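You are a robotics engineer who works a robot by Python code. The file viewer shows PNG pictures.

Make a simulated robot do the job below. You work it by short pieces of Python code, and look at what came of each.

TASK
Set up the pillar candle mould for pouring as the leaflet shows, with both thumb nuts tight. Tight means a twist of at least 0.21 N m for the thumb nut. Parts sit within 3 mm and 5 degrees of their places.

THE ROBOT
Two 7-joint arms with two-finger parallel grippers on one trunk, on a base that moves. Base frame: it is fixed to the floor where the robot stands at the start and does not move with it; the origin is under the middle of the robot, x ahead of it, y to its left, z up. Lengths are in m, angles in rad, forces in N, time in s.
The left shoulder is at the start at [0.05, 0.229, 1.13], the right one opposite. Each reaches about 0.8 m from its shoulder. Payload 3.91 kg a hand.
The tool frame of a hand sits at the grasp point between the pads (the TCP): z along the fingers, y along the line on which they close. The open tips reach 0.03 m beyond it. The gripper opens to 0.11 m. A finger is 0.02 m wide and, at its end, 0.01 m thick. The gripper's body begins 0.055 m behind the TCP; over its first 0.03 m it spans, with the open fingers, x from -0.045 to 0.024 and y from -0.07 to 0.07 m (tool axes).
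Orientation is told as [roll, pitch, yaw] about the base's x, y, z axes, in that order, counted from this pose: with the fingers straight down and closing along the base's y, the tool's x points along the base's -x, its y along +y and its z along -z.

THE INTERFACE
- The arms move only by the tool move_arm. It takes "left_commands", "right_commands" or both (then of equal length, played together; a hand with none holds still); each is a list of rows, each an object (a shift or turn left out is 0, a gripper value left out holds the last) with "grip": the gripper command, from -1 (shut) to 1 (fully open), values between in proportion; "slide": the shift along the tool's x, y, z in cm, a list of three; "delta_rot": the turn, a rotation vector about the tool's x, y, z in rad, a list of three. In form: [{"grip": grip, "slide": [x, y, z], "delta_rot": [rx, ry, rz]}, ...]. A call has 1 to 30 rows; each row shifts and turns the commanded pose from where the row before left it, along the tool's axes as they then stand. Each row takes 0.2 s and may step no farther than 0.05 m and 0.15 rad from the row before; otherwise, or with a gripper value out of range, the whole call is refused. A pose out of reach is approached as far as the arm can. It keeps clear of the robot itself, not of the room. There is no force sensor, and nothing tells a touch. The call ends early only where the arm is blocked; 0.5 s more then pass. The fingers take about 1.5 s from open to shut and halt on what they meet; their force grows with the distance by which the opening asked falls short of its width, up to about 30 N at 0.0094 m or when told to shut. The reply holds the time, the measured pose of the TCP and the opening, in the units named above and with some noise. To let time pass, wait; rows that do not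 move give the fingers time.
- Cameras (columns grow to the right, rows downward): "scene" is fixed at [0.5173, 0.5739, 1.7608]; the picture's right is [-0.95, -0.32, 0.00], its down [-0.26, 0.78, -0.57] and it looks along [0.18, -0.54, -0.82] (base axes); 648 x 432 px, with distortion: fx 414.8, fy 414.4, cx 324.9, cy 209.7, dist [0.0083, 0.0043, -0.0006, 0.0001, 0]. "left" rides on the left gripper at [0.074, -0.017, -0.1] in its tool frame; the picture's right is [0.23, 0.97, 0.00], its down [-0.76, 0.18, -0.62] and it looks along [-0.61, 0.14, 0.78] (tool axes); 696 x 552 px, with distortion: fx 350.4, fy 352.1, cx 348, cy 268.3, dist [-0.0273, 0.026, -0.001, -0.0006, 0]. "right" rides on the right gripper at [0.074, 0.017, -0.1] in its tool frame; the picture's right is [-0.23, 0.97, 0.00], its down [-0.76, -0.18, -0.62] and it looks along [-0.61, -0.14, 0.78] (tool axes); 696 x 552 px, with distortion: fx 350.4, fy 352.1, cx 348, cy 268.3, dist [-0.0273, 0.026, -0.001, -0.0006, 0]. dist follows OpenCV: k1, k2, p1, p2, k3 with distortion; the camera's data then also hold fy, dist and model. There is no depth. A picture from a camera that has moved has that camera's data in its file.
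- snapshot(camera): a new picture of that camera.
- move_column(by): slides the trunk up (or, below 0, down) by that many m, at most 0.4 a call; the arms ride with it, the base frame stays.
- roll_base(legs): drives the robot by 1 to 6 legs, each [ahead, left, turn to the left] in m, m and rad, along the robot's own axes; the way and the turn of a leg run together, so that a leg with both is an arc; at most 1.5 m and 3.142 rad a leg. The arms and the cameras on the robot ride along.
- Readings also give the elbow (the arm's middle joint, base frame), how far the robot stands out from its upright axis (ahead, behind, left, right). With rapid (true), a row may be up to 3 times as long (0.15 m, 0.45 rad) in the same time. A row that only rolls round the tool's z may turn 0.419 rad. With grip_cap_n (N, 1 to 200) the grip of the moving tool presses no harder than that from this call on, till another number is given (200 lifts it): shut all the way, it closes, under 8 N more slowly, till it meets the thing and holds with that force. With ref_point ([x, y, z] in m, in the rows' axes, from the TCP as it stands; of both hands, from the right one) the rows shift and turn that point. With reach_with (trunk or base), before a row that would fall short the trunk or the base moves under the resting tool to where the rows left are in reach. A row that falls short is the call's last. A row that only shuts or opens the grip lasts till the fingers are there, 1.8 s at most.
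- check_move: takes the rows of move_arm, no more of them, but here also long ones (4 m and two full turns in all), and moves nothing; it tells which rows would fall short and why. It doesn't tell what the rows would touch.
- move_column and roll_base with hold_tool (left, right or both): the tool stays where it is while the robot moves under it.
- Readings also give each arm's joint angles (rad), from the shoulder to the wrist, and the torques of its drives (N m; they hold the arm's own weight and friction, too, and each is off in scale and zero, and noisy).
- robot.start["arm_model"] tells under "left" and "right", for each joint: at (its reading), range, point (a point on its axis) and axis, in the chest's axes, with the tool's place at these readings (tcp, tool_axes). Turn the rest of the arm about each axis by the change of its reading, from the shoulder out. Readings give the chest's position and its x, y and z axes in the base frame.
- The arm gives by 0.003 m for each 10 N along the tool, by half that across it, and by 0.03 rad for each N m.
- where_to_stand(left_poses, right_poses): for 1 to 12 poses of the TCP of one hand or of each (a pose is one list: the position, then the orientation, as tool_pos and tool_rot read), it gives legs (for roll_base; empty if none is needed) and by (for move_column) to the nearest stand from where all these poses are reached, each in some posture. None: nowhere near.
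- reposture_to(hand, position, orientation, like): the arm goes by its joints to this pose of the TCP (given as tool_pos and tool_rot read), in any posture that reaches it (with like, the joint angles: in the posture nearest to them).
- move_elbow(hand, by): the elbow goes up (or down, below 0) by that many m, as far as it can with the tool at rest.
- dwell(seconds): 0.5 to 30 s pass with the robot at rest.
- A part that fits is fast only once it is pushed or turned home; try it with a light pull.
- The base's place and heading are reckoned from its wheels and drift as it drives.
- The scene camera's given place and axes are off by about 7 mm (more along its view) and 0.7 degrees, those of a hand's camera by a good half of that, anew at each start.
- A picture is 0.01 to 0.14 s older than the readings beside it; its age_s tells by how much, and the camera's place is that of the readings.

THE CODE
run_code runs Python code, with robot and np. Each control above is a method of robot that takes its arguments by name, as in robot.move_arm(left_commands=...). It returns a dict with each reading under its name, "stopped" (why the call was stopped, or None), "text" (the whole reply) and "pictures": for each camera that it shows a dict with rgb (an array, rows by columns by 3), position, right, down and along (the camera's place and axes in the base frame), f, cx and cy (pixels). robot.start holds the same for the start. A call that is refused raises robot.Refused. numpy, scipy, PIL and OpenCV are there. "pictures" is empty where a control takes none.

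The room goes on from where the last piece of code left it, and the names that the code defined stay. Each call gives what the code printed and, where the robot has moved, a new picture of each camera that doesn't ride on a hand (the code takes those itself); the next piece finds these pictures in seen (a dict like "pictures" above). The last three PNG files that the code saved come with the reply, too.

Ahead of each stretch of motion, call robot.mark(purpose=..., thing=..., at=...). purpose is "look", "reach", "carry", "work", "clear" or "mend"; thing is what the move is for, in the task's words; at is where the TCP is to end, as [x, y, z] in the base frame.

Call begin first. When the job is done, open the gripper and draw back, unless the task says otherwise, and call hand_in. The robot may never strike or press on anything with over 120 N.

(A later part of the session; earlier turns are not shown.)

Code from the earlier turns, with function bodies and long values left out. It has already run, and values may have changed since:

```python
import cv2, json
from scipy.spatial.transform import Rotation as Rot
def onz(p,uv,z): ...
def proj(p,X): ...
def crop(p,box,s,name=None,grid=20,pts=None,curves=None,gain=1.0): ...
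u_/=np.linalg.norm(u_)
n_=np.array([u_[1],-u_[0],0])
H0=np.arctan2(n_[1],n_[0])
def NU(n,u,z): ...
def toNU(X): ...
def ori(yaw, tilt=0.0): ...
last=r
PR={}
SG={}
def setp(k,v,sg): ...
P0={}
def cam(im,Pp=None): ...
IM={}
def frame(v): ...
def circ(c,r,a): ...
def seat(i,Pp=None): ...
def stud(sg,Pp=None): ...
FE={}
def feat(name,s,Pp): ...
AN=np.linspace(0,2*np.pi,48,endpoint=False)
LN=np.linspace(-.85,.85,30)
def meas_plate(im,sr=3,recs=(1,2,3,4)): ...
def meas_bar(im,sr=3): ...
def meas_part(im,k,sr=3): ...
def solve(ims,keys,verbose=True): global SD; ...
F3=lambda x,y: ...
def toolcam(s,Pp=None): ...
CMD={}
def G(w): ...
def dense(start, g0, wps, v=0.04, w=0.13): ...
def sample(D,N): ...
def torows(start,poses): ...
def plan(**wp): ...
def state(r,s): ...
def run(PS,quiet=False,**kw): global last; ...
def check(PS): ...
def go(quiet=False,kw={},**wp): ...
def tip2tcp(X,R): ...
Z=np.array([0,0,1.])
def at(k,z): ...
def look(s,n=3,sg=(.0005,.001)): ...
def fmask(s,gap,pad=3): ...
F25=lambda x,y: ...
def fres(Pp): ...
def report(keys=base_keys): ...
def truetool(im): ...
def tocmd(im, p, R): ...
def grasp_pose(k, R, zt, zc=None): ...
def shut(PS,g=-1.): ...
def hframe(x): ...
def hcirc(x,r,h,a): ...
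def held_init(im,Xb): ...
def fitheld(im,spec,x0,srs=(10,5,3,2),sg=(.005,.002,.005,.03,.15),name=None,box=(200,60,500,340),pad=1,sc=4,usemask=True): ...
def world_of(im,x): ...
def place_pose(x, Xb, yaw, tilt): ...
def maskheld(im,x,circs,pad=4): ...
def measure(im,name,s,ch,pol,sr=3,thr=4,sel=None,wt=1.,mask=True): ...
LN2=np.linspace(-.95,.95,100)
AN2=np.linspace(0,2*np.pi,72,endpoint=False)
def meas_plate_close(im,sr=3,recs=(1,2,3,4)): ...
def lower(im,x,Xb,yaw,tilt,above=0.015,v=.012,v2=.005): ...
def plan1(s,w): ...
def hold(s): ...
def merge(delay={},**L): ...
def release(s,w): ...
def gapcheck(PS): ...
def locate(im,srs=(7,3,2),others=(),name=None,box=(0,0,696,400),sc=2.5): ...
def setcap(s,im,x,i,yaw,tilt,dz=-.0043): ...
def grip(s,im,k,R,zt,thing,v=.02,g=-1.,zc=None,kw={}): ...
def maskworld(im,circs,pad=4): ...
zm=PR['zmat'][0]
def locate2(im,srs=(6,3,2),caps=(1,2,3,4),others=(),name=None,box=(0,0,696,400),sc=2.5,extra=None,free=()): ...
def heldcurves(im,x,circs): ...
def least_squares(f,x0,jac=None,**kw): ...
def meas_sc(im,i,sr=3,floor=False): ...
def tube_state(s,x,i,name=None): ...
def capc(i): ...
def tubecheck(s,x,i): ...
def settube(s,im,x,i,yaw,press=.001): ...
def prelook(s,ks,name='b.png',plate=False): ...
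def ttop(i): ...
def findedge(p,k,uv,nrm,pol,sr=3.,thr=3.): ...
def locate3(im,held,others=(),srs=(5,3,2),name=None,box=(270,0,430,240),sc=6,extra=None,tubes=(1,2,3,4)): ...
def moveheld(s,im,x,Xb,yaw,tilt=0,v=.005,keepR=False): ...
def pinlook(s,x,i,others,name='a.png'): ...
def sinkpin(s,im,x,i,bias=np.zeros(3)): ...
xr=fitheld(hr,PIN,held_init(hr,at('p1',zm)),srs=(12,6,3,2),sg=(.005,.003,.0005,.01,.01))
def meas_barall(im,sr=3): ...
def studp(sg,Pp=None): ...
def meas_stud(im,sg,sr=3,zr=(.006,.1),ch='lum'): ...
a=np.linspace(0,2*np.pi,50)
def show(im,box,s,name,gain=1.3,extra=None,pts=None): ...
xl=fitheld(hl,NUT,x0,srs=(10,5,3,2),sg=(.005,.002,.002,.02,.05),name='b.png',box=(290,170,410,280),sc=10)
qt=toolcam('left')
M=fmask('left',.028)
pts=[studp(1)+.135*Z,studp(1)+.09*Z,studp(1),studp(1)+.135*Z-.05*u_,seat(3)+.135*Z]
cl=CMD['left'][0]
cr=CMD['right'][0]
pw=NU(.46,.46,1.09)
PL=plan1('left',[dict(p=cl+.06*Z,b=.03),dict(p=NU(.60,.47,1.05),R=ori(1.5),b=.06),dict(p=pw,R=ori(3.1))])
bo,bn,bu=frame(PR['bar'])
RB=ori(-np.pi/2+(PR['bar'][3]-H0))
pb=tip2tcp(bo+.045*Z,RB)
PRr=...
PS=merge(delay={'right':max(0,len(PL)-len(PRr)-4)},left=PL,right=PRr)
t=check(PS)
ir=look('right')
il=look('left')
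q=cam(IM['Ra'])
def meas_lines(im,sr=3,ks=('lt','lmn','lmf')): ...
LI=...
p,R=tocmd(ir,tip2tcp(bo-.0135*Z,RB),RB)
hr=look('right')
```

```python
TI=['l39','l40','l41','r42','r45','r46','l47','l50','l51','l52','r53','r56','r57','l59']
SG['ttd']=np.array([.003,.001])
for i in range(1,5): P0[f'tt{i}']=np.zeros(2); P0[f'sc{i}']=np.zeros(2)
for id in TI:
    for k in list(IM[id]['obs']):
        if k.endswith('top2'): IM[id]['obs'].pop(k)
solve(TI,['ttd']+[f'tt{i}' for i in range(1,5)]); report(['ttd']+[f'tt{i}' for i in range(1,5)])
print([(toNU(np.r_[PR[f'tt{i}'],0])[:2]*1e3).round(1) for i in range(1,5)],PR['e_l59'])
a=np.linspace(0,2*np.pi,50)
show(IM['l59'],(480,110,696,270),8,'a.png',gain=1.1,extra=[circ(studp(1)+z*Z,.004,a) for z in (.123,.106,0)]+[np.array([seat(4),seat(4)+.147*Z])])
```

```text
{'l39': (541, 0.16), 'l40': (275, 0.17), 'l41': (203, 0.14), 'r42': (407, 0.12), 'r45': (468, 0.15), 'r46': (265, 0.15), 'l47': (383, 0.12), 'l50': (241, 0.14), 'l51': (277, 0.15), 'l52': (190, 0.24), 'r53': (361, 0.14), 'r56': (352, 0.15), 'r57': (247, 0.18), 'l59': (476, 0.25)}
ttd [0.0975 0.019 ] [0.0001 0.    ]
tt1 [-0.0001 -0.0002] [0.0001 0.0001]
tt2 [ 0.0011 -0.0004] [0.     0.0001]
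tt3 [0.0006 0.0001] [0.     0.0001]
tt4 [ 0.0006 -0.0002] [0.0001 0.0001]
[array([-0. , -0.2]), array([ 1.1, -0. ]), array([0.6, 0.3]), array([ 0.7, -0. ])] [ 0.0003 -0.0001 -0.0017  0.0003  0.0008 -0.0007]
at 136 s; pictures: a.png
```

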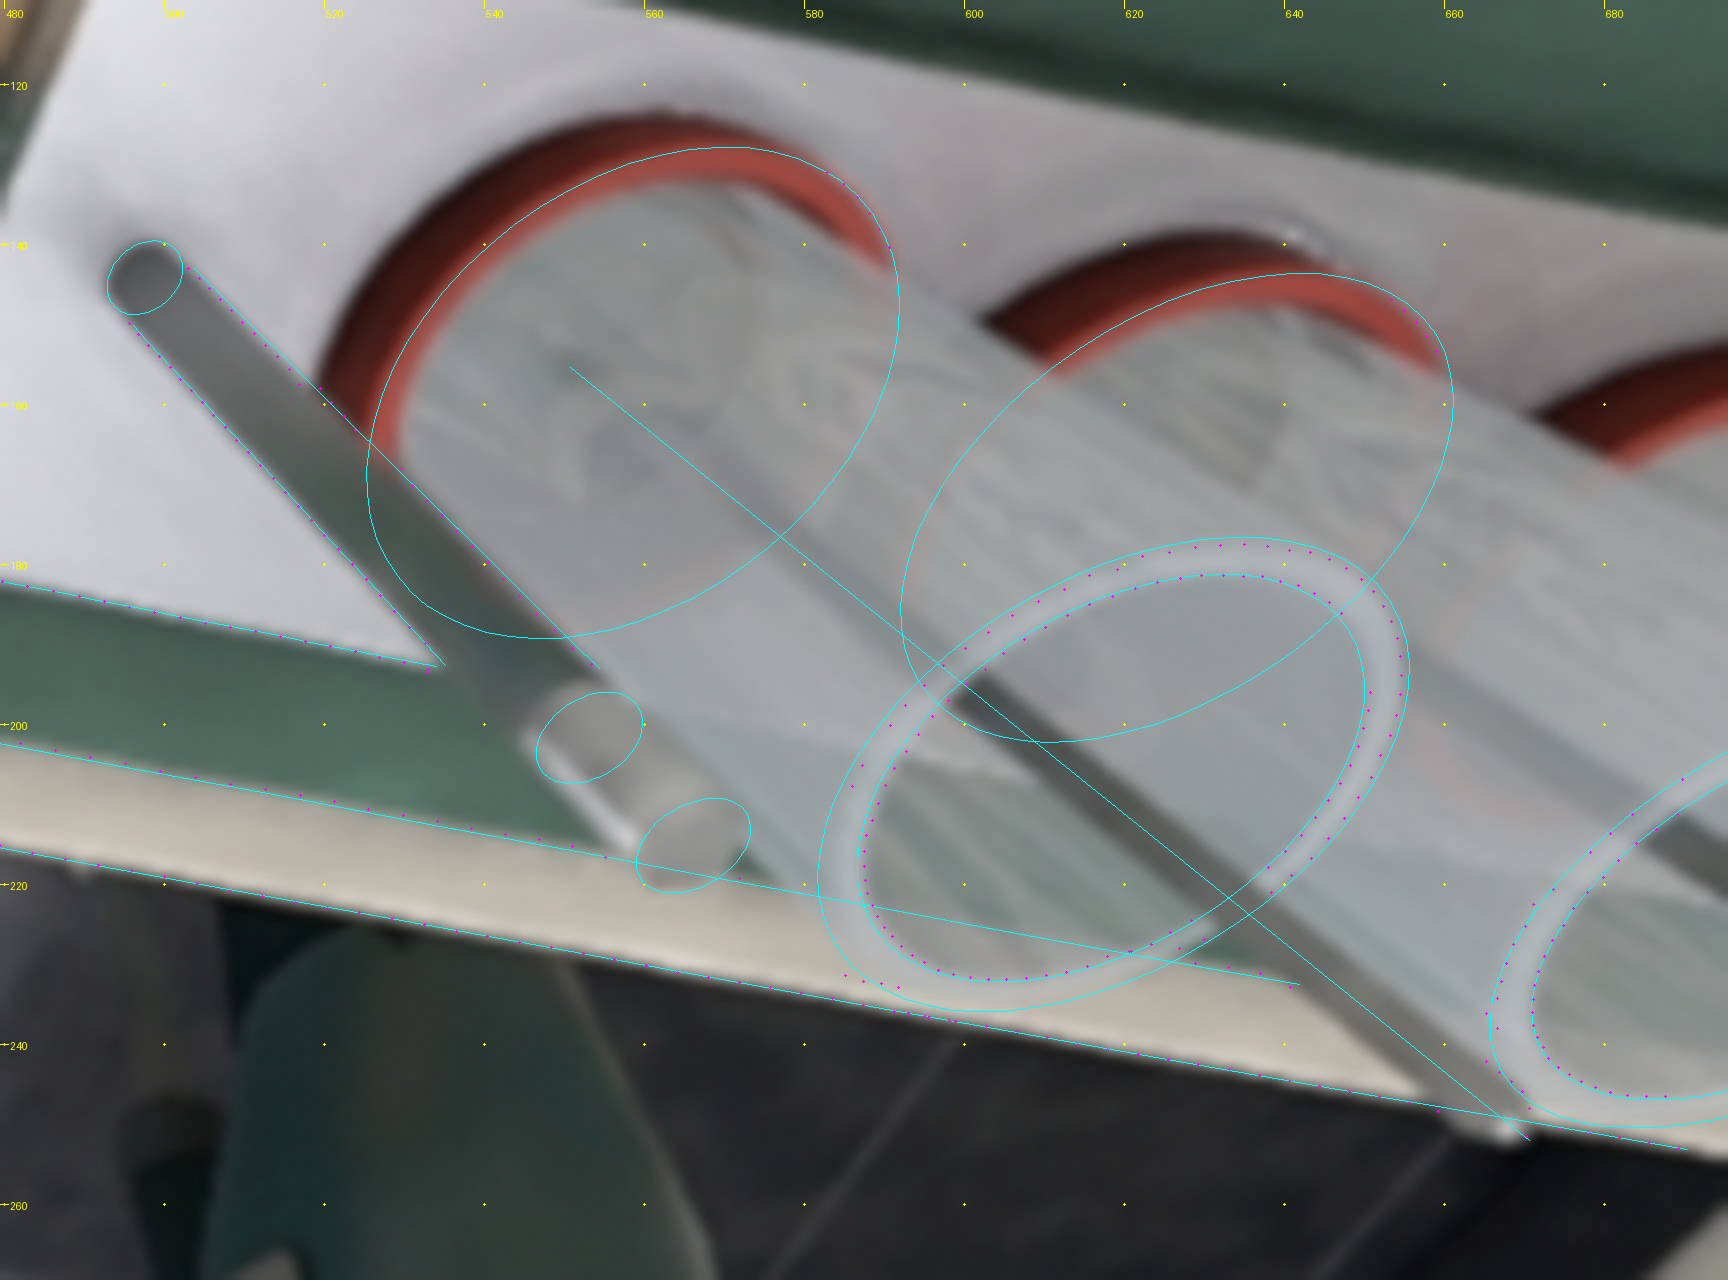

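```python
def bframe(v):
    R=Rot.from_euler('z',v[3]).as_matrix()@Rot.from_rotvec([v[4],v[5],0]).as_matrix(); return v[:3],R
def bpts(L,Pp):
    o,R=bframe(Pp['BP']); return o+L@R.T
for i in range(1,5): FE[f'Bh:{i}']=(lambda s,Pp,i=i: bpts(circ(np.array([0,(i-2.5)*Pp['pdim'][0],0]),Pp['bdim'][0],s),Pp))
for nm,sg in(('L',1),('R',-1)): FE['Bs:'+nm]=(lambda s,Pp,sg=sg: bpts(circ(np.array([0,sg*Pp['bh'][0],0]),Pp['bh'][1],s),Pp))
def _be(s,Pp,w,dz=0):
    hw,hl=Pp['bdim'][1:3]; o=np.ones(len(s))
    return bpts({'f':np.c_[hw*o,hl*s,dz*o],'n':np.c_[-hw*o,-hl*s,dz*o],'l':np.c_[-hw*s,hl*o,dz*o],'r':np.c_[hw*s,-hl*o,dz*o]}[w],Pp)
for w in 'fnlr': FE[f'Be{w}:x']=(lambda s,Pp,w=w:_be(s,Pp,w)); FE[f'Bb{w}:x']=(lambda s,Pp,w=w:_be(s,Pp,w,-.008))
def meas_B(im,sr,ch='grn',pol=1,hch='grn',hpol=-1,thr=3):
    for i in range(1,5): measure(im,f'Bh:{i}',AN2,hch,hpol,sr,thr)
    for w in 'fn': measure(im,f'Be{w}:x',LN2*.93,ch,pol,sr,thr,sel='far')
setp('BP',np.r_[PR['bar'],0,0],[.002,.002,.0005,.01,.002,.005])
hr['mask']=fmask('right',hr['gap'],1)
for sr in(6,3,2): meas_B(hr,sr); meas_part(hr,'b3',sr); meas_lines(hr,sr); solve([hr['id']],['BP'],verbose=sr==2)
def bar_in_tool(im):
    Pt,Rt=truetool(im); o,R=bframe(PR['BP']); return Rt.T@(o-Pt),Rt.T@R
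BT=bar_in_tool(hr); print(PR['BP']-P0['BP'],BT[0],Rot.from_matrix(BT[1]@(RB.T@bframe(P0['BP'])[1]).T).as_rotvec())
show(hr,(100,0,600,380),3,'a.png',gain=1.5)
po,pn,pu=frame(PR['plate']); ctr=(studp(1)+studp(-1))/2; dst=studp(1)-studp(-1); yawS=np.arctan2(-dst[0],dst[1]); RS=Rot.from_euler('z',yawS).as_matrix()
def bar_pose(hb):
    # tool pose for the bar's underside at hb above the plate
    R=RS@BT[1].T; return ctr+(hb+.008)*Z-R@BT[0],R
pB,RB2=bar_pose(.158); cr=CMD['right'][0]
PS=plan(right=[dict(p=cr+.02*Z,v=.012,b=.005),dict(p=np.r_[cr[:2],pB[2]+.012],b=.06,v=.033),dict(p=pB+.012*Z,R=RB2,b=.012,v=.028),dict(p=pB,v=.012)])
gapcheck(PS); t=check(PS); print([toNU(x[0]).round(3) for x in PS['right']])
```

```text
{'r60': (39, 0.07)}
[-0.0002  0.0001  0.     -0.001  -0.      0.    ] [-0.     -0.0001  0.0167] [0.0033 0.0041 0.0053]
hand gap min 0.121 at 11 of 14
14 rows: every row is in reach
[array([0.603, 0.177, 0.901]), array([0.603, 0.177, 0.909]), array([0.603, 0.177, 0.927]), array([0.603, 0.177, 0.959]), array([0.603, 0.177, 0.991]), array([0.603, 0.177, 1.023]), array([0.594, 0.177, 1.053]), array([0.571, 0.177, 1.071]), array([0.544, 0.178, 1.076]), array([0.516, 0.178, 1.076]), array([0.489, 0.178, 1.076]), array([0.462, 0.178, 1.075]), array([0.456, 0.178, 1.067]), array([0.456, 0.178, 1.064])]
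at 136 s; pictures: scene, a.png
```

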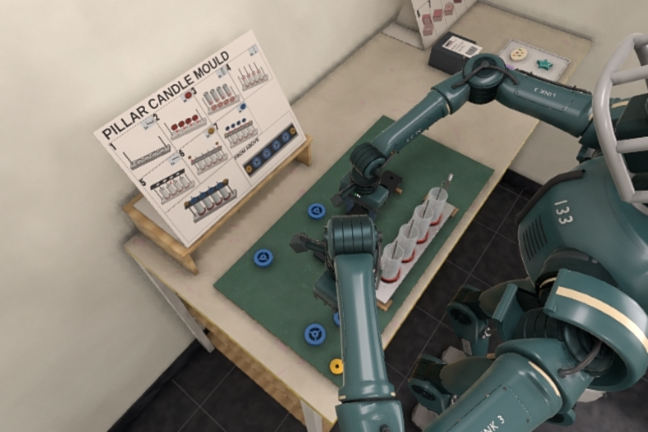

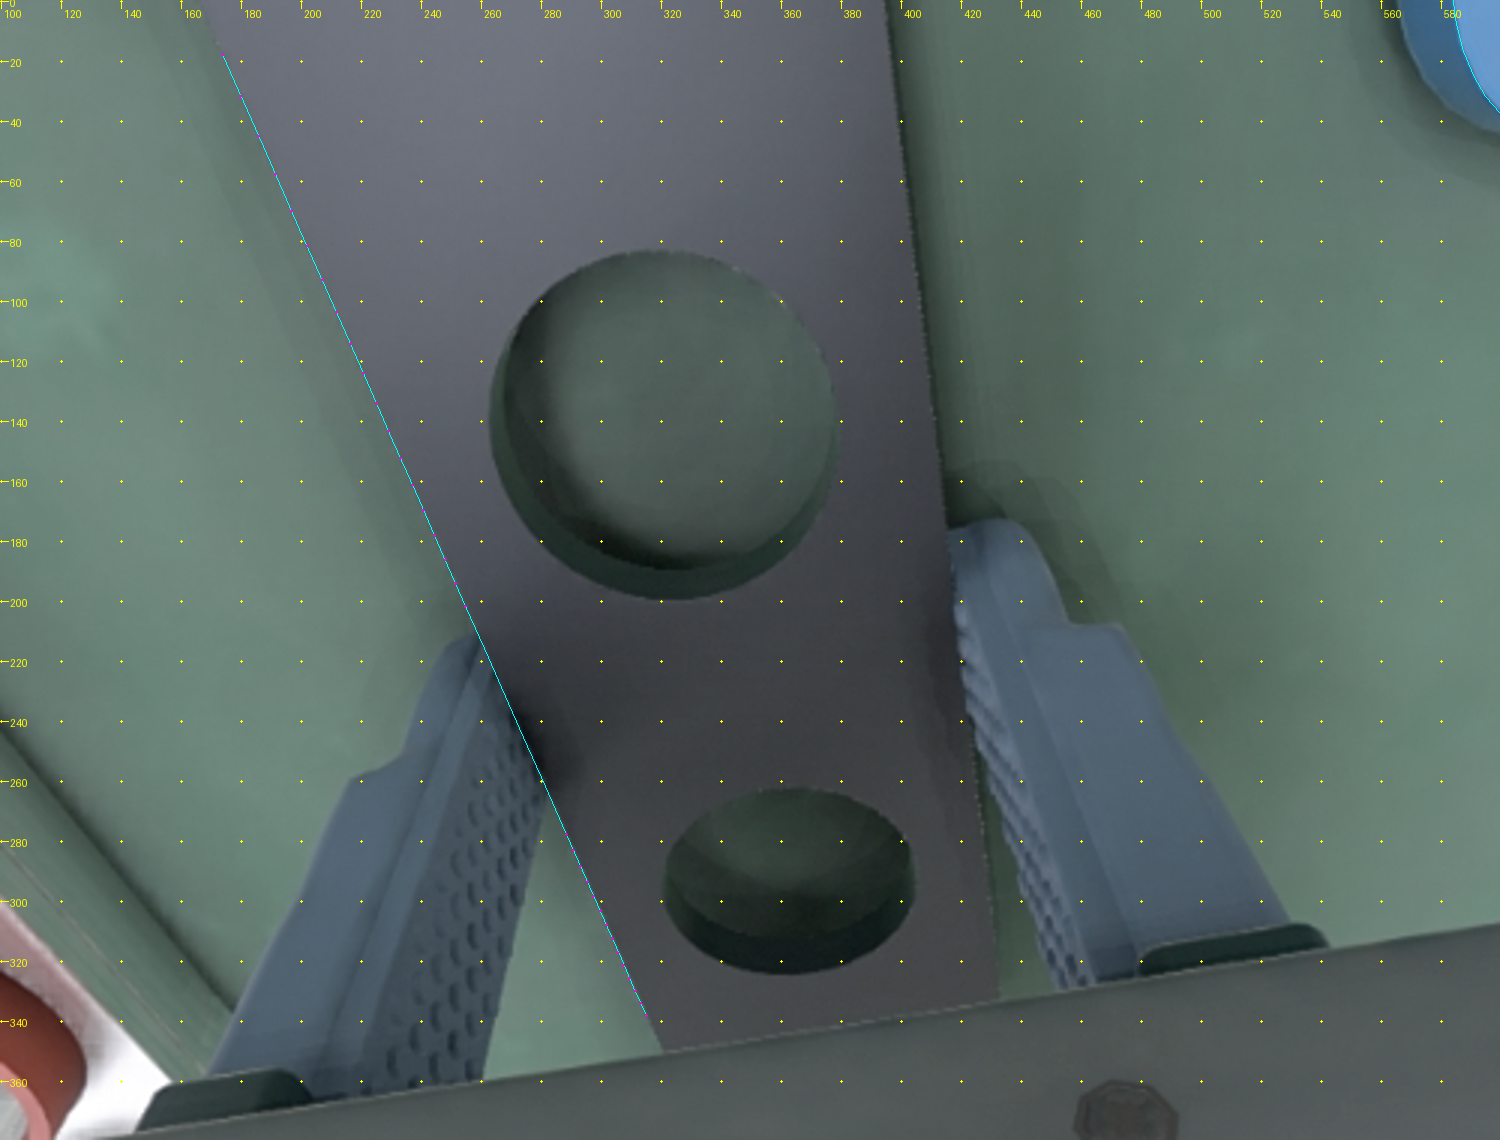

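```python
robot.mark(purpose='carry',thing='clamp bar',at=[float(x) for x in pB]); run(PS)
def barlook(nameR='a.png',nameL='b.png'):
    global ir,il
    ir=look('right'); il=look('left')
    Pt,Rt=truetool(ir); o=Pt+Rt@BT[0]; R=Rt@BT[1]; yw=np.arctan2(R[1,0],R[0,0]); rv=Rot.from_matrix(Rot.from_euler('z',-yw).as_matrix()@R).as_rotvec()
    setp('BP',np.r_[o,yw,rv[:2]],[.002,.002,.001,.005,.01,.005])
    q=cam(ir); a=np.linspace(0,2*np.pi,50)
    cur=[feat(f'Bh:{i}',a,PR) for i in (2,3)]+[feat('Ben:x',np.linspace(-.4,.4,9),PR),feat('Bef:x',np.linspace(-.4,.4,9),PR)]
    show(ir,(0,0,696,400),2.5,nameR,extra=cur)
    cur=[feat('Bh:4',a,PR),feat('Bs:L',a,PR),feat('Bel:x',np.linspace(-1,1,9),PR),feat('Ben:x',np.linspace(-1,-.4,9),PR),feat('Bef:x',np.linspace(.4,1,9),PR)]
    show(il,(400,60,696,330),5,nameL,extra=cur)
barlook()
```

```text
t 139.0 rows 14 chest [0.1607, 0.1009, 1.2003]
right NUz [0.4566 0.181  1.0648] err mm [0.7 2.8 0.9] rot mrad [ 1. -1.  2.] gap 0.0555 q [ 1.94  0.22 -1.74  1.92 -1.26  1.38  0.11] tq [10.62  1.12  8.19 -3.13 -0.05 -0.01 -0.04] elb [ 0.47 -0.11  1.31]
r61 cam-tool err mm [0.1 1.5 1. ] mrad [-1.1  0.9  0.4]
l62 cam-tool err mm [-2.   1.7 -0.5] mrad [-1.3 -1.4 -2.7]
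at 139 s; pictures: scene, a.png, b.png
```

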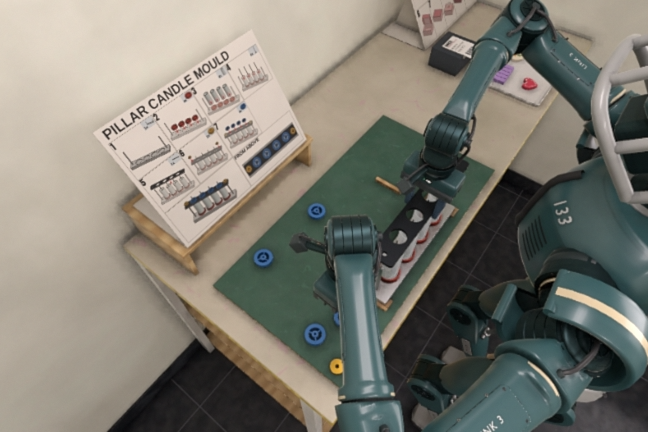

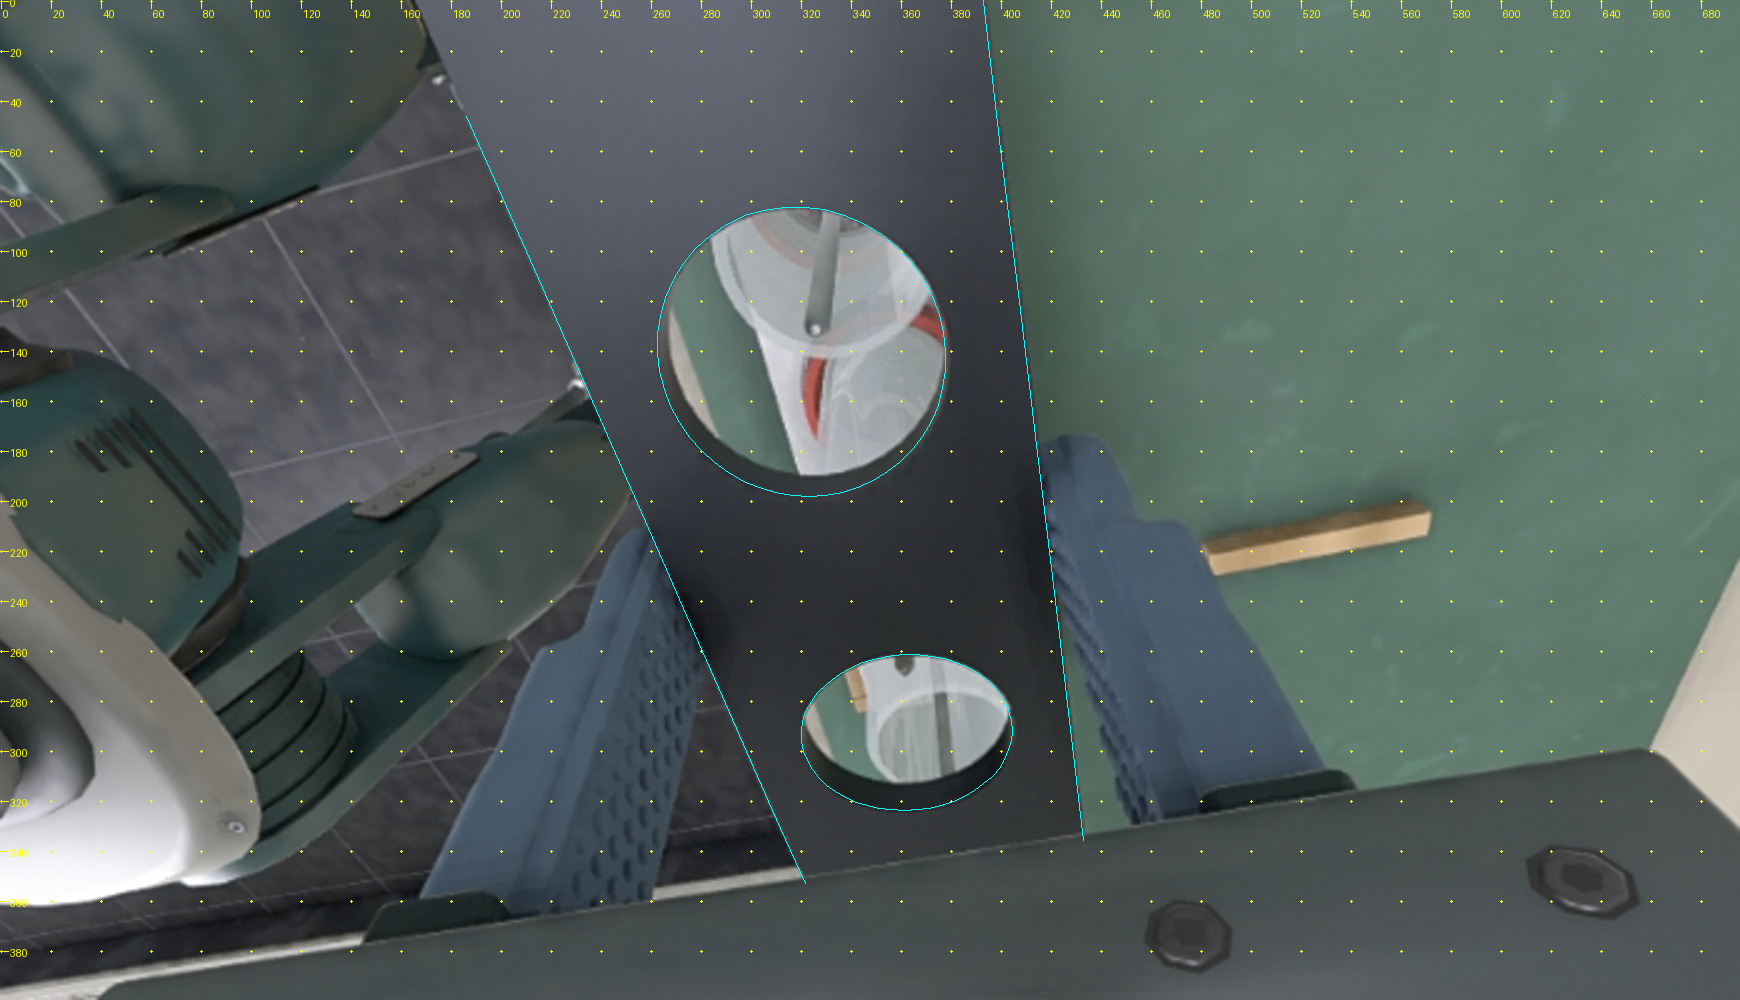

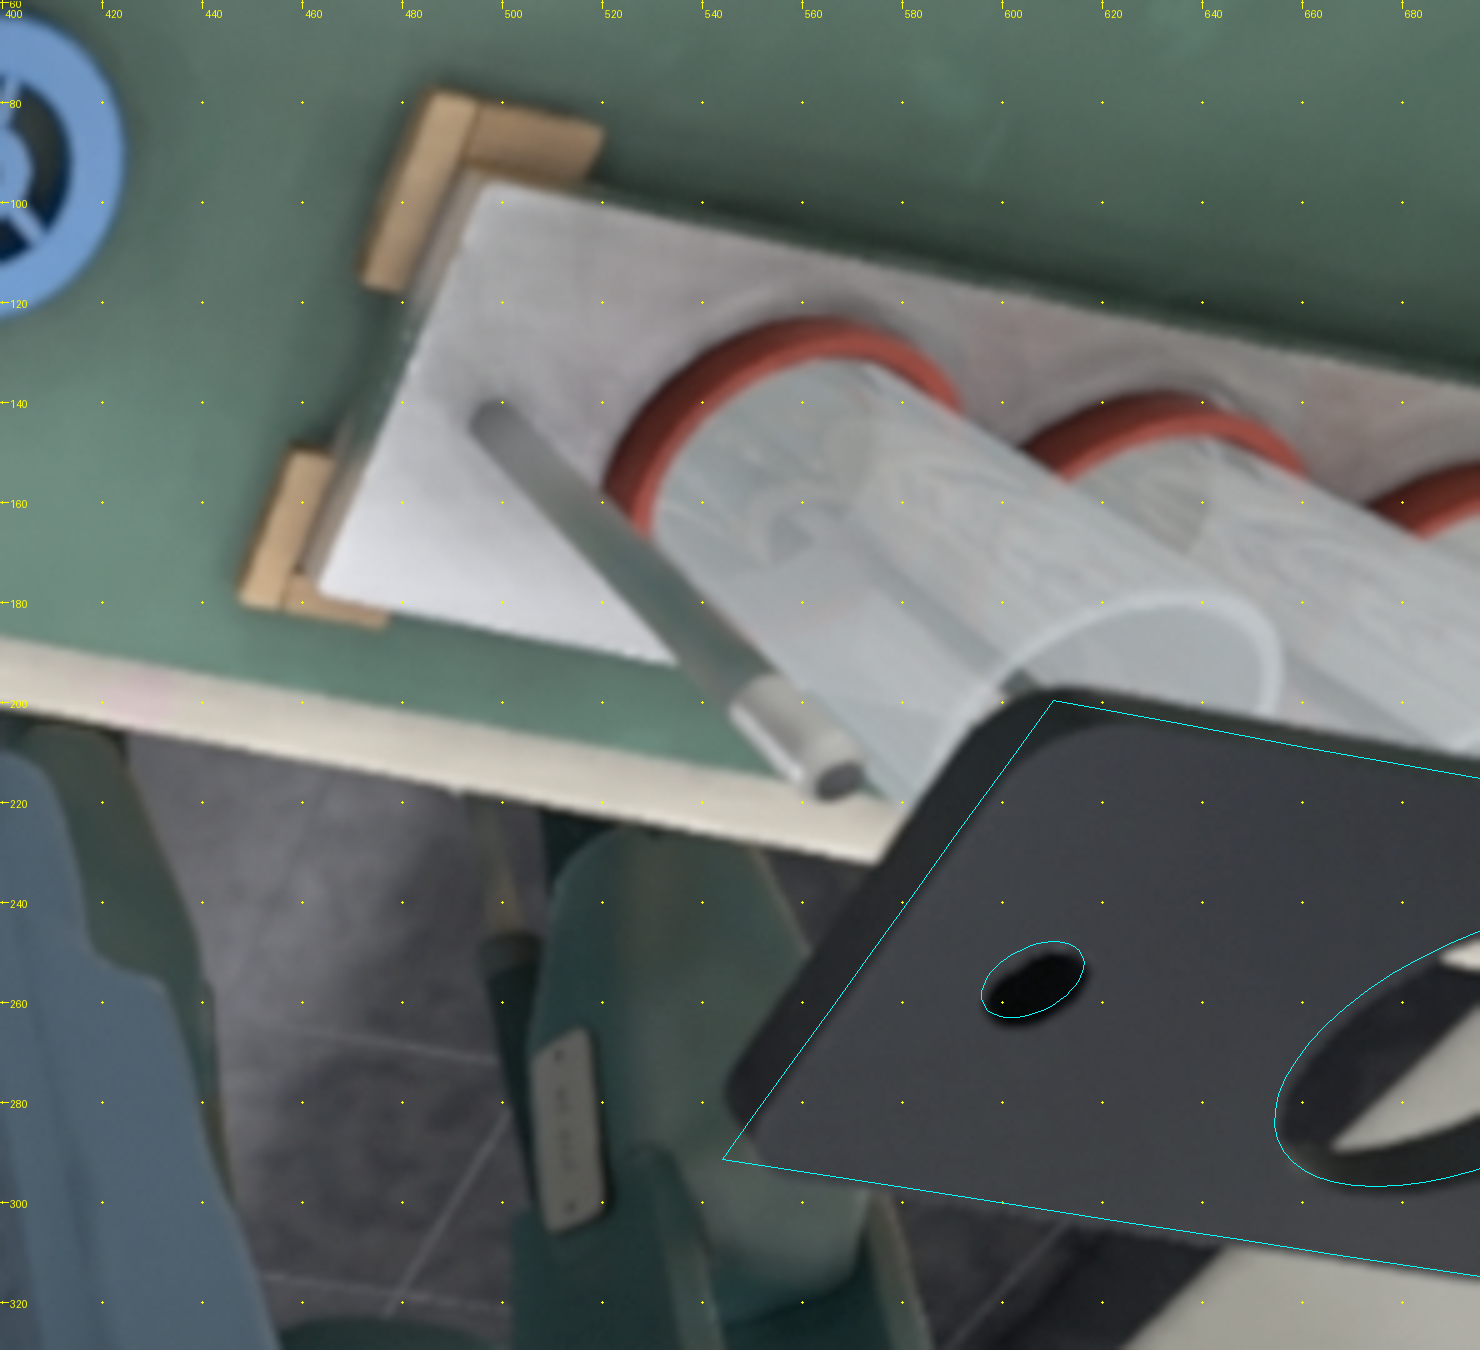

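```python
for i in range(1,5): FE[f'Bu:{i}']=(lambda s,Pp,i=i: bpts(circ(np.array([0,(i-2.5)*Pp['pdim'][0],-Pp['bdim'][4]]),Pp['bdim'][0],s),Pp))
def polymask(q,X,hull=True):
    c=(X-q['position'])@q['_R']; k=(c[:,2]>0.02)&(abs(c[:,0])<1.5*c[:,2])&(abs(c[:,1])<1.5*c[:,2]); m=np.zeros((552,696),np.uint8)
    if k.sum()>2: cv2.fillConvexPoly(m,cv2.convexHull(proj(q,X[k]).round().astype(np.int32)),1)
    return m
def barmask(im,pad=3):
    q=cam(im); s=np.linspace(-1,1,200); a=np.linspace(0,2*np.pi,60)
    m=polymask(q,np.vstack([feat(f'B{k}{w}:x',s,PR) for k in 'eb' for w in 'fnlr']))
    for i in range(1,5): m[(polymask(q,feat(f'Bh:{i}',a,PR))&polymask(q,feat(f'Bu:{i}',a,PR)))>0]=0
    return cv2.dilate(m,np.ones((2*pad+1,2*pad+1),np.uint8))
BAR_DOWN=False
def barfit():
    for sr in (5,3,2):
        for im in(ir,il):
            f=fmask(im['cam'],im['gap'],2)
            if im is il: im['mask']=f; maskheld(im,xl,[(.015,0),(.015,.0125)],3); f=im['mask']
            im['mask']=np.maximum(f,barmask(im))
            for i in range(1,5): maskworld(im,[(seat(i),.027),(seat(i)+.0126*Z,.027),(ttop(i),.0221)],1)
            meas_plate_close(im,min(sr,3),recs=()); meas_lines(im,min(sr,3))
            if im is il:
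                for k in('b1','b2','n2'): meas_part(im,k,sr)
                im['mask']=np.maximum(f,barmask(im)); meas_stud(im,1,2,zr=(.006,.09))
            im['mask']=f
        for i in (2,3):
            measure(ir,f'Bh:{i}',AN2,'lum',-1,sr,15,sel='near'); measure(ir,f'Bu:{i}',AN2,'lum',-1,sr,15,sel='far')
        measure(ir,'Bef:x',LN2*.93,'grn',1,sr,3); measure(ir,'Ben:x',LN2*.93,'lum',0,sr,5,wt=.5)
        measure(il,'Bs:L',AN,'lum',1,sr,5); measure(il,'Bel:x',LN*.7,'lum',-1,min(sr,3),2); measure(il,'Bbl:x',LN*.7,'lum',1,min(sr,3),15)
        measure(il,'Bef:x',np.linspace(.5,.93,40),'lum',-1,min(sr,2),2); measure(il,'Bbf:x',np.linspace(.5,.93,40),'lum',1,min(sr,3),15); measure(il,'Ben:x',np.linspace(-.93,-.5,40),'lum',0,sr,10)
        solve([ir['id'],il['id']],['BP'],verbose=sr==2)
    print('e',(PR['e_'+ir['id']]*1e3).round(1),(PR['e_'+il['id']]*1e3).round(1),'BP-prior',((PR['BP']-P0['BP'])*1e3).round(1),'sd',(SD['BP']*1e3).round(2))
    D=[toNU(bpts(np.array([[0,sg*PR['bh'][0],-.008]]),PR)[0]-studp(sg)) for sg in(1,-1)]
    print('underside of holes vs stud feet (mm): L',(D[0]*1e3).round(2),'R',(D[1]*1e3).round(2),'roll',PR['BP'][5].round(4))
    show(ir,(150,0,696,360),3,'a.png'); show(il,(430,100,696,330),5,'b.png',extra=[circ(studp(1)+.1245*Z,.003,np.linspace(0,6.3,30))])
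    return D
D=barfit()
```

```text
{'r61': (223, 0.17), 'l62': (405, 0.2)}
e [-0.1  0.3 -0.5 -0.2 -0.2  0.3] [ 0.8 -0.1 -0.6 -0.2 -0.2 -1.3] BP-prior [ 0.2  0.1  0.4  0.3 -0.2 -1.6] sd [0.2  0.26 0.22 0.95 1.44 3.18]
underside of holes vs stud feet (mm): L [  0.05   1.46 159.14] R [  0.25   1.88 159.54] roll -0.0007
at 139 s; pictures: a.png, b.png
```

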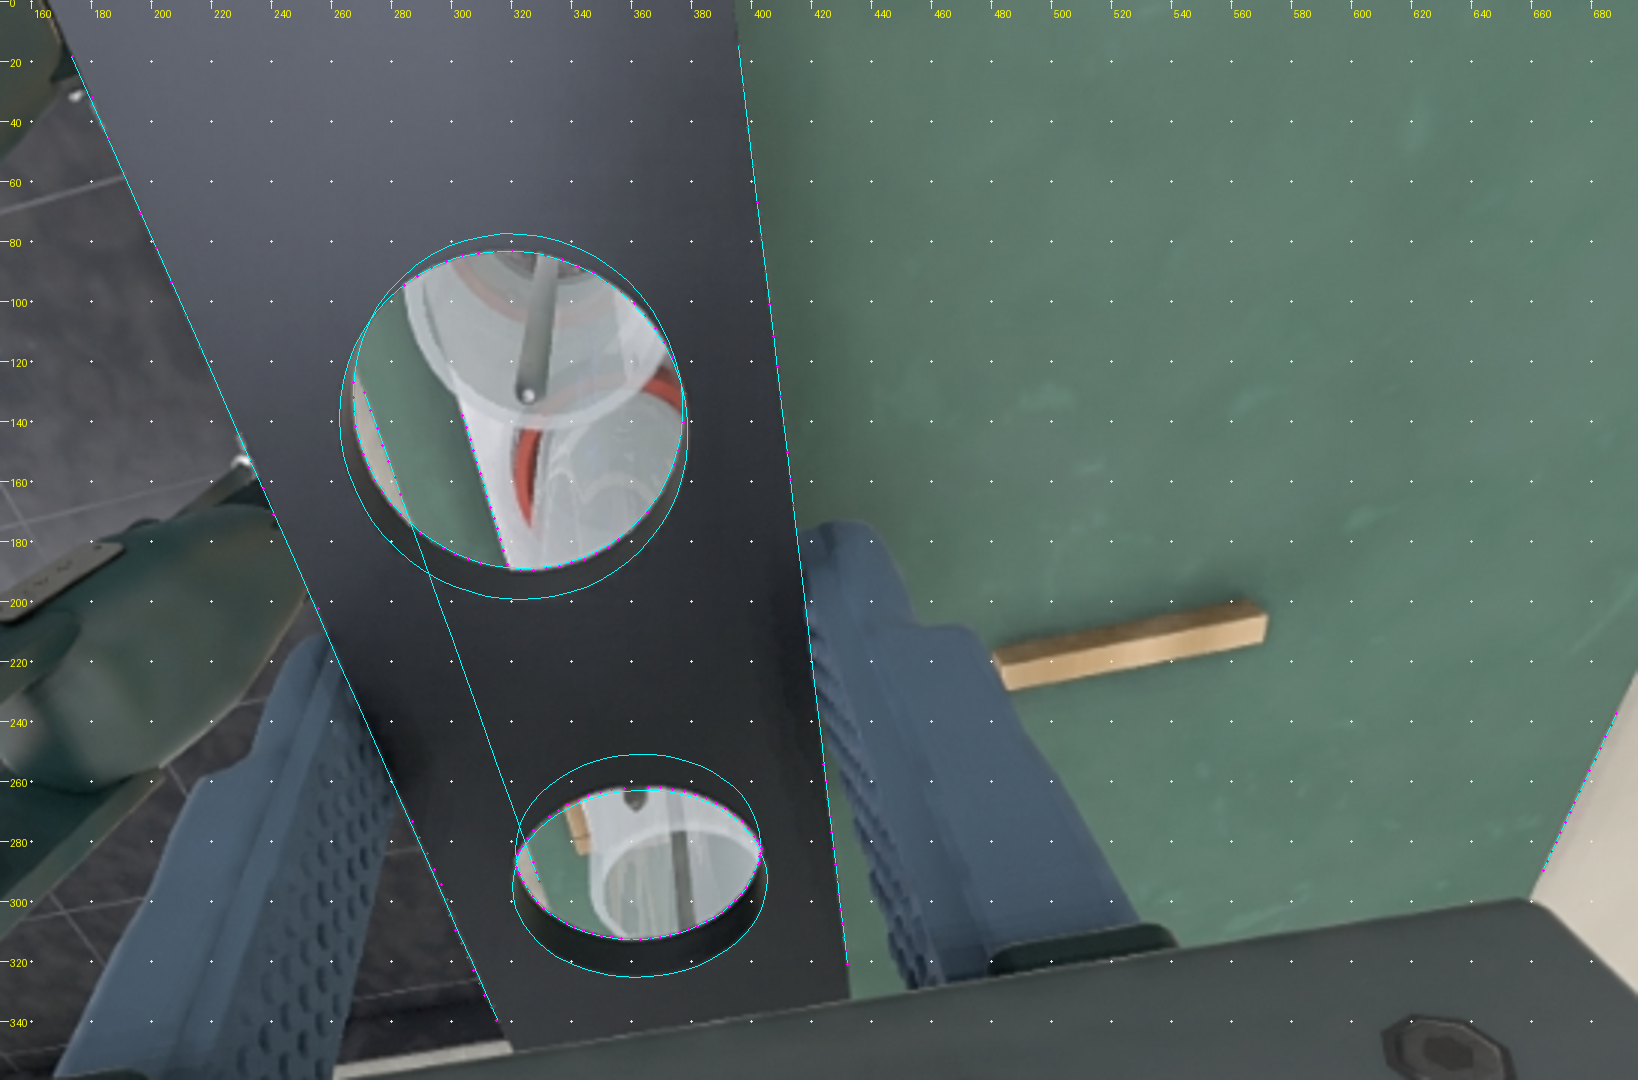

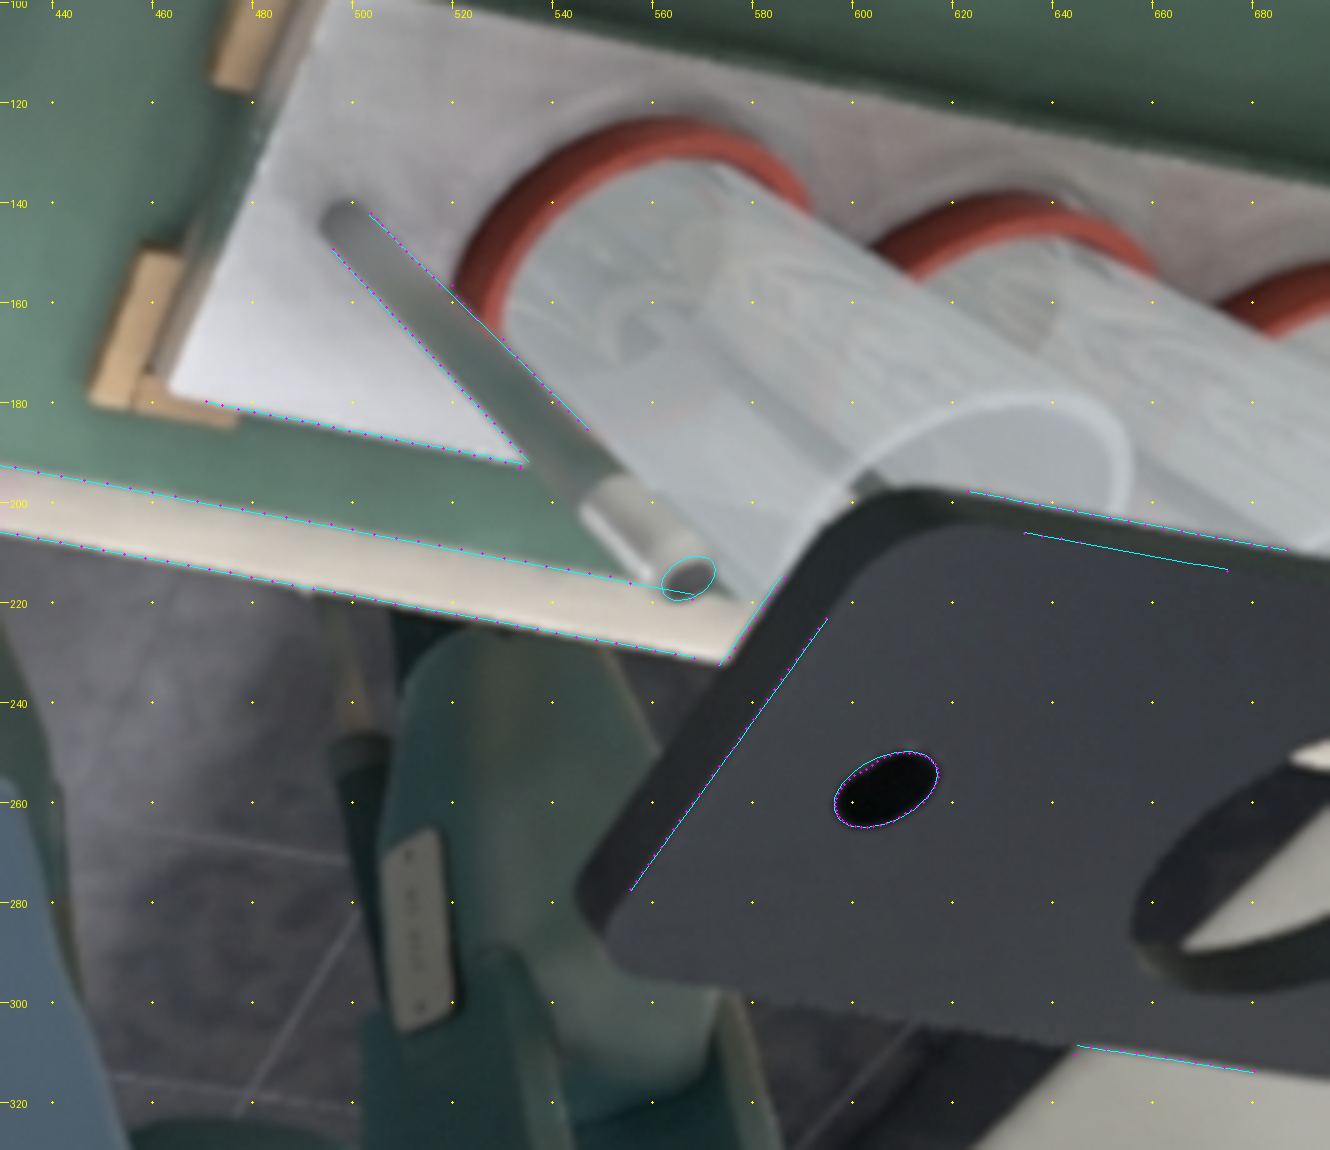

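```python
def barmove(hb,v=.008,gain=1.):
    o,R=bframe(PR['BP']); pc,Rc=ir['cmd']; dR=RS@R.T
    rv=Rot.from_matrix(dR).as_rotvec(); rv-=u_*(rv@u_); dR=Rot.from_rotvec(rv).as_matrix()
    return dict(p=pc+(ctr+(hb+.008)*Z-o)+(dR@(pc-o)-(pc-o)),R=dR@Rc,v=v)
BT=bar_in_tool(ir); w=barmove(.1275); print(toNU(w['p']-CMD['right'][0]))
go(right=[w]); barlook(); D=barfit()
```

```text
[-0.0001 -0.0017 -0.0318]
t 140.6 rows 6 chest [0.1607, 0.1009, 1.2003]
right NUz [0.4553 0.1787 1.0338] err mm [-0.5  2.2  1.8] rot mrad [-2. -1.  2.] gap 0.0555 q [ 1.88  0.21 -1.79  1.94 -1.33  1.33  0.13] tq [10.81  1.95  8.09 -2.27 -0.16 -0.15  0.  ] elb [ 0.47 -0.11  1.29]
r63 cam-tool err mm [-0.5  1.2 -0.2] mrad [-1.6  1.5 -0. ]
l64 cam-tool err mm [-2.   1.7 -0.5] mrad [-1.3 -1.5 -2.6]
{'r63': (172, 0.29), 'l64': (397, 0.18)}
e [-0.   0.1  0.1 -0.3 -0.6  0.7] [ 0.8 -0.1 -0.8  0.1 -0.  -1.1] BP-prior [0.1 0.1 0.2 1.  1.1 1.6] sd [0.2  0.26 0.35 1.03 1.91 3.42]
underside of holes vs stud feet (mm): L [ -0.42  -0.78 127.1 ] R [ -0.35  -0.36 126.89] roll 0.0018
at 141 s; pictures: scene, a.png, b.png
```

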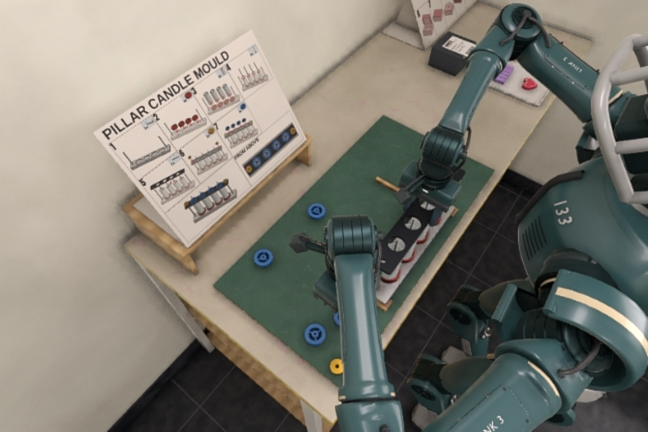

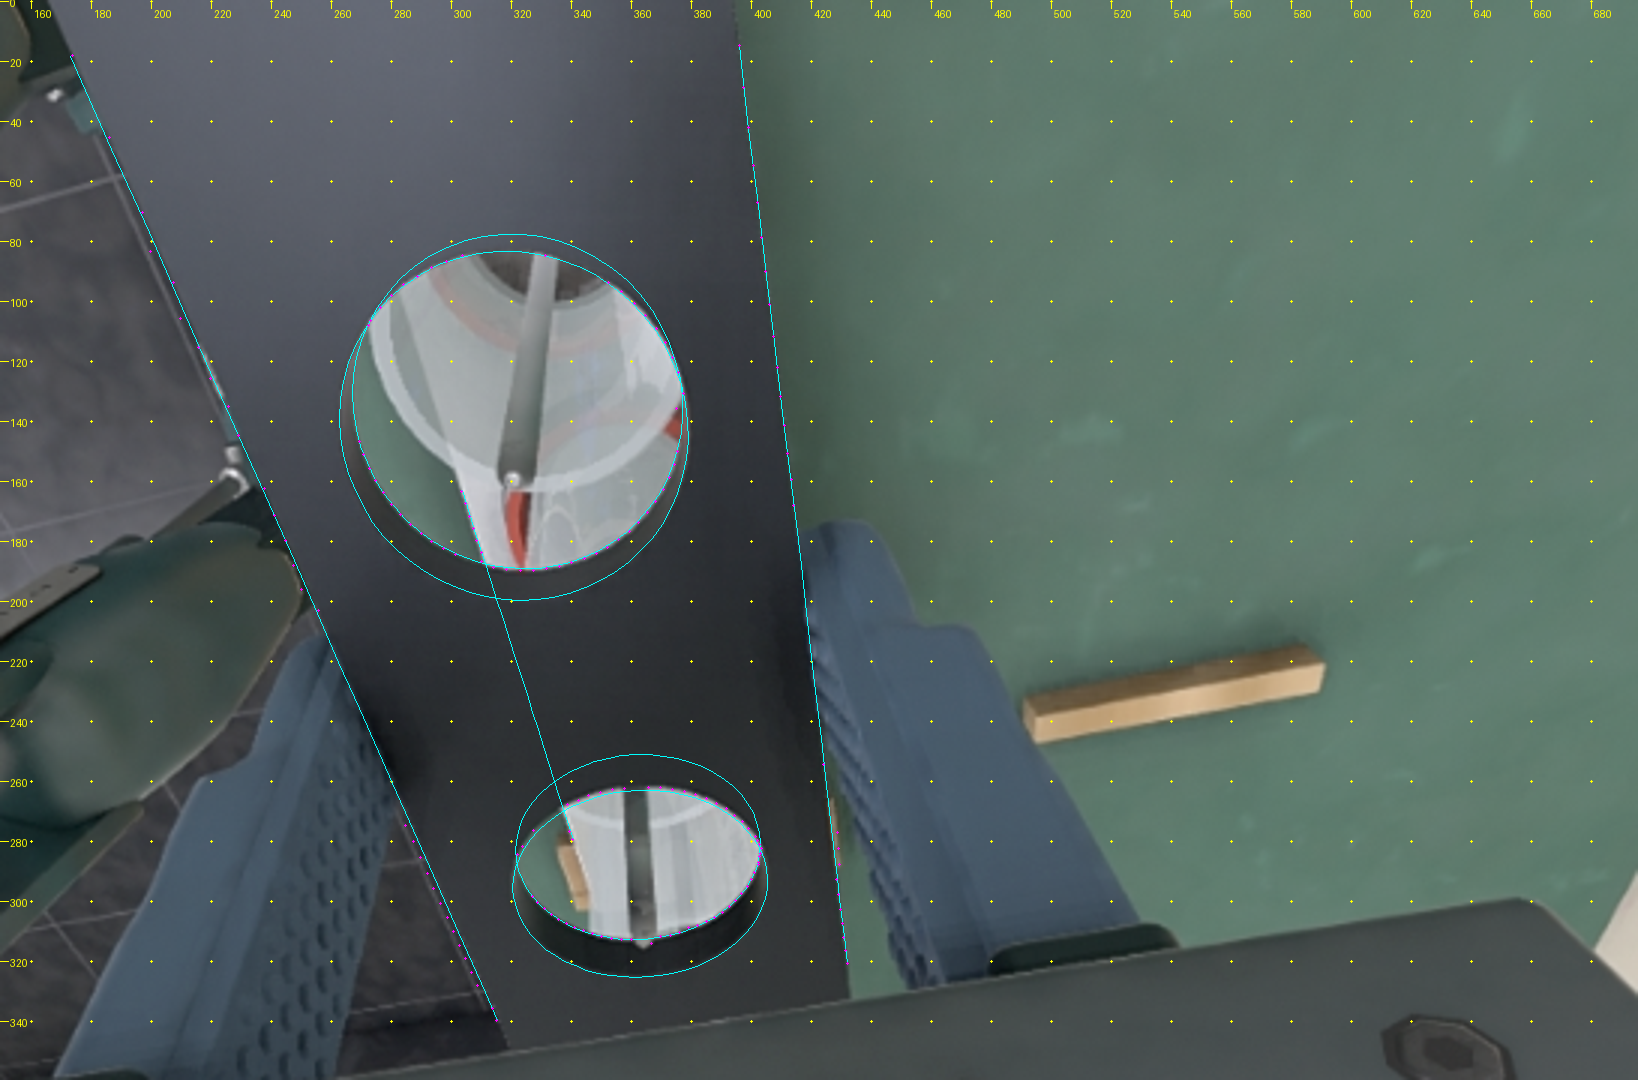

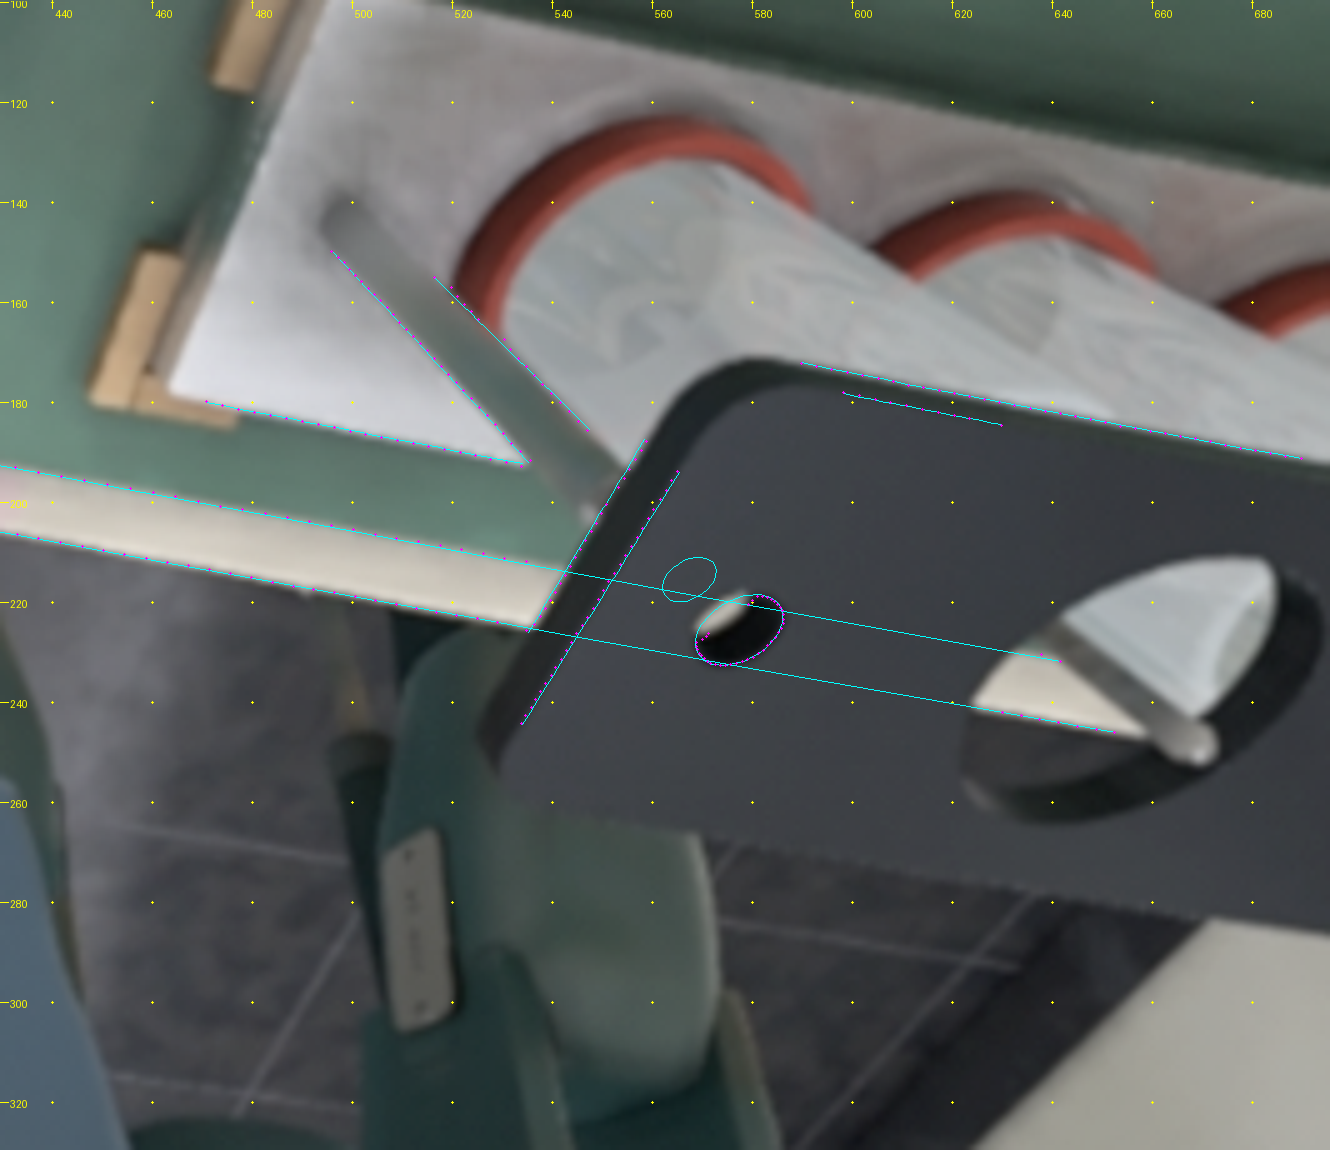

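```python
w=barmove(0.119,v=.003); print(toNU(w['p']-CMD['right'][0])*1e3, Rot.from_matrix(w['R']@CMD['right'][1].T).as_rotvec())
print(last['text'])
```

```text
[ 0.3691  0.5855 -7.9939] [-0.0007  0.0002 -0.0003]
t: 140.6
left_tool_pos: [0.5837, 0.2897, 1.0893]
left_tool_rot: [0.001, 0.002, 2.769]
left_finger_gap: 0.0269
left_joint angles: [1.958, 1.279, -1.717, 2.173, -1.353, 1.691, 0.808]
left_joint torques: [8.49, -2.46, 5.76, -0.5, 0.07, -0.11, 0.01]
left_elbow: [0.4515, 0.556, 1.2375]
right_tool_pos: [0.4886, 0.0226, 1.0338]
right_tool_rot: [0.004, -0.005, -1.892]
right_finger_gap: 0.0555
right_joint angles: [1.885, 0.213, -1.789, 1.939, -1.333, 1.333, 0.129]
right_joint torques: [10.81, 1.95, 8.09, -2.27, -0.16, -0.15, 0.0]
right_elbow: [0.4131, -0.2606, 1.2915]
right joints allow a turn about the tool's z of: [3.665, -3.142]
trunk travel left (down, up): [-0.421, 0.082]
robot x, y, heading: [0.1599, 0.1, -0.283]
stands out: [0.453, 0.295, 0.584, 0.333]
chest position: [0.1607, 0.1009, 1.2003]
chest axes: [[0.9598, -0.2807, -0.0002], [0.2807, 0.9598, 0.0], [0.0002, 0.0, 1.0]]
at 141 s; pictures: none, as the robot has not moved
```

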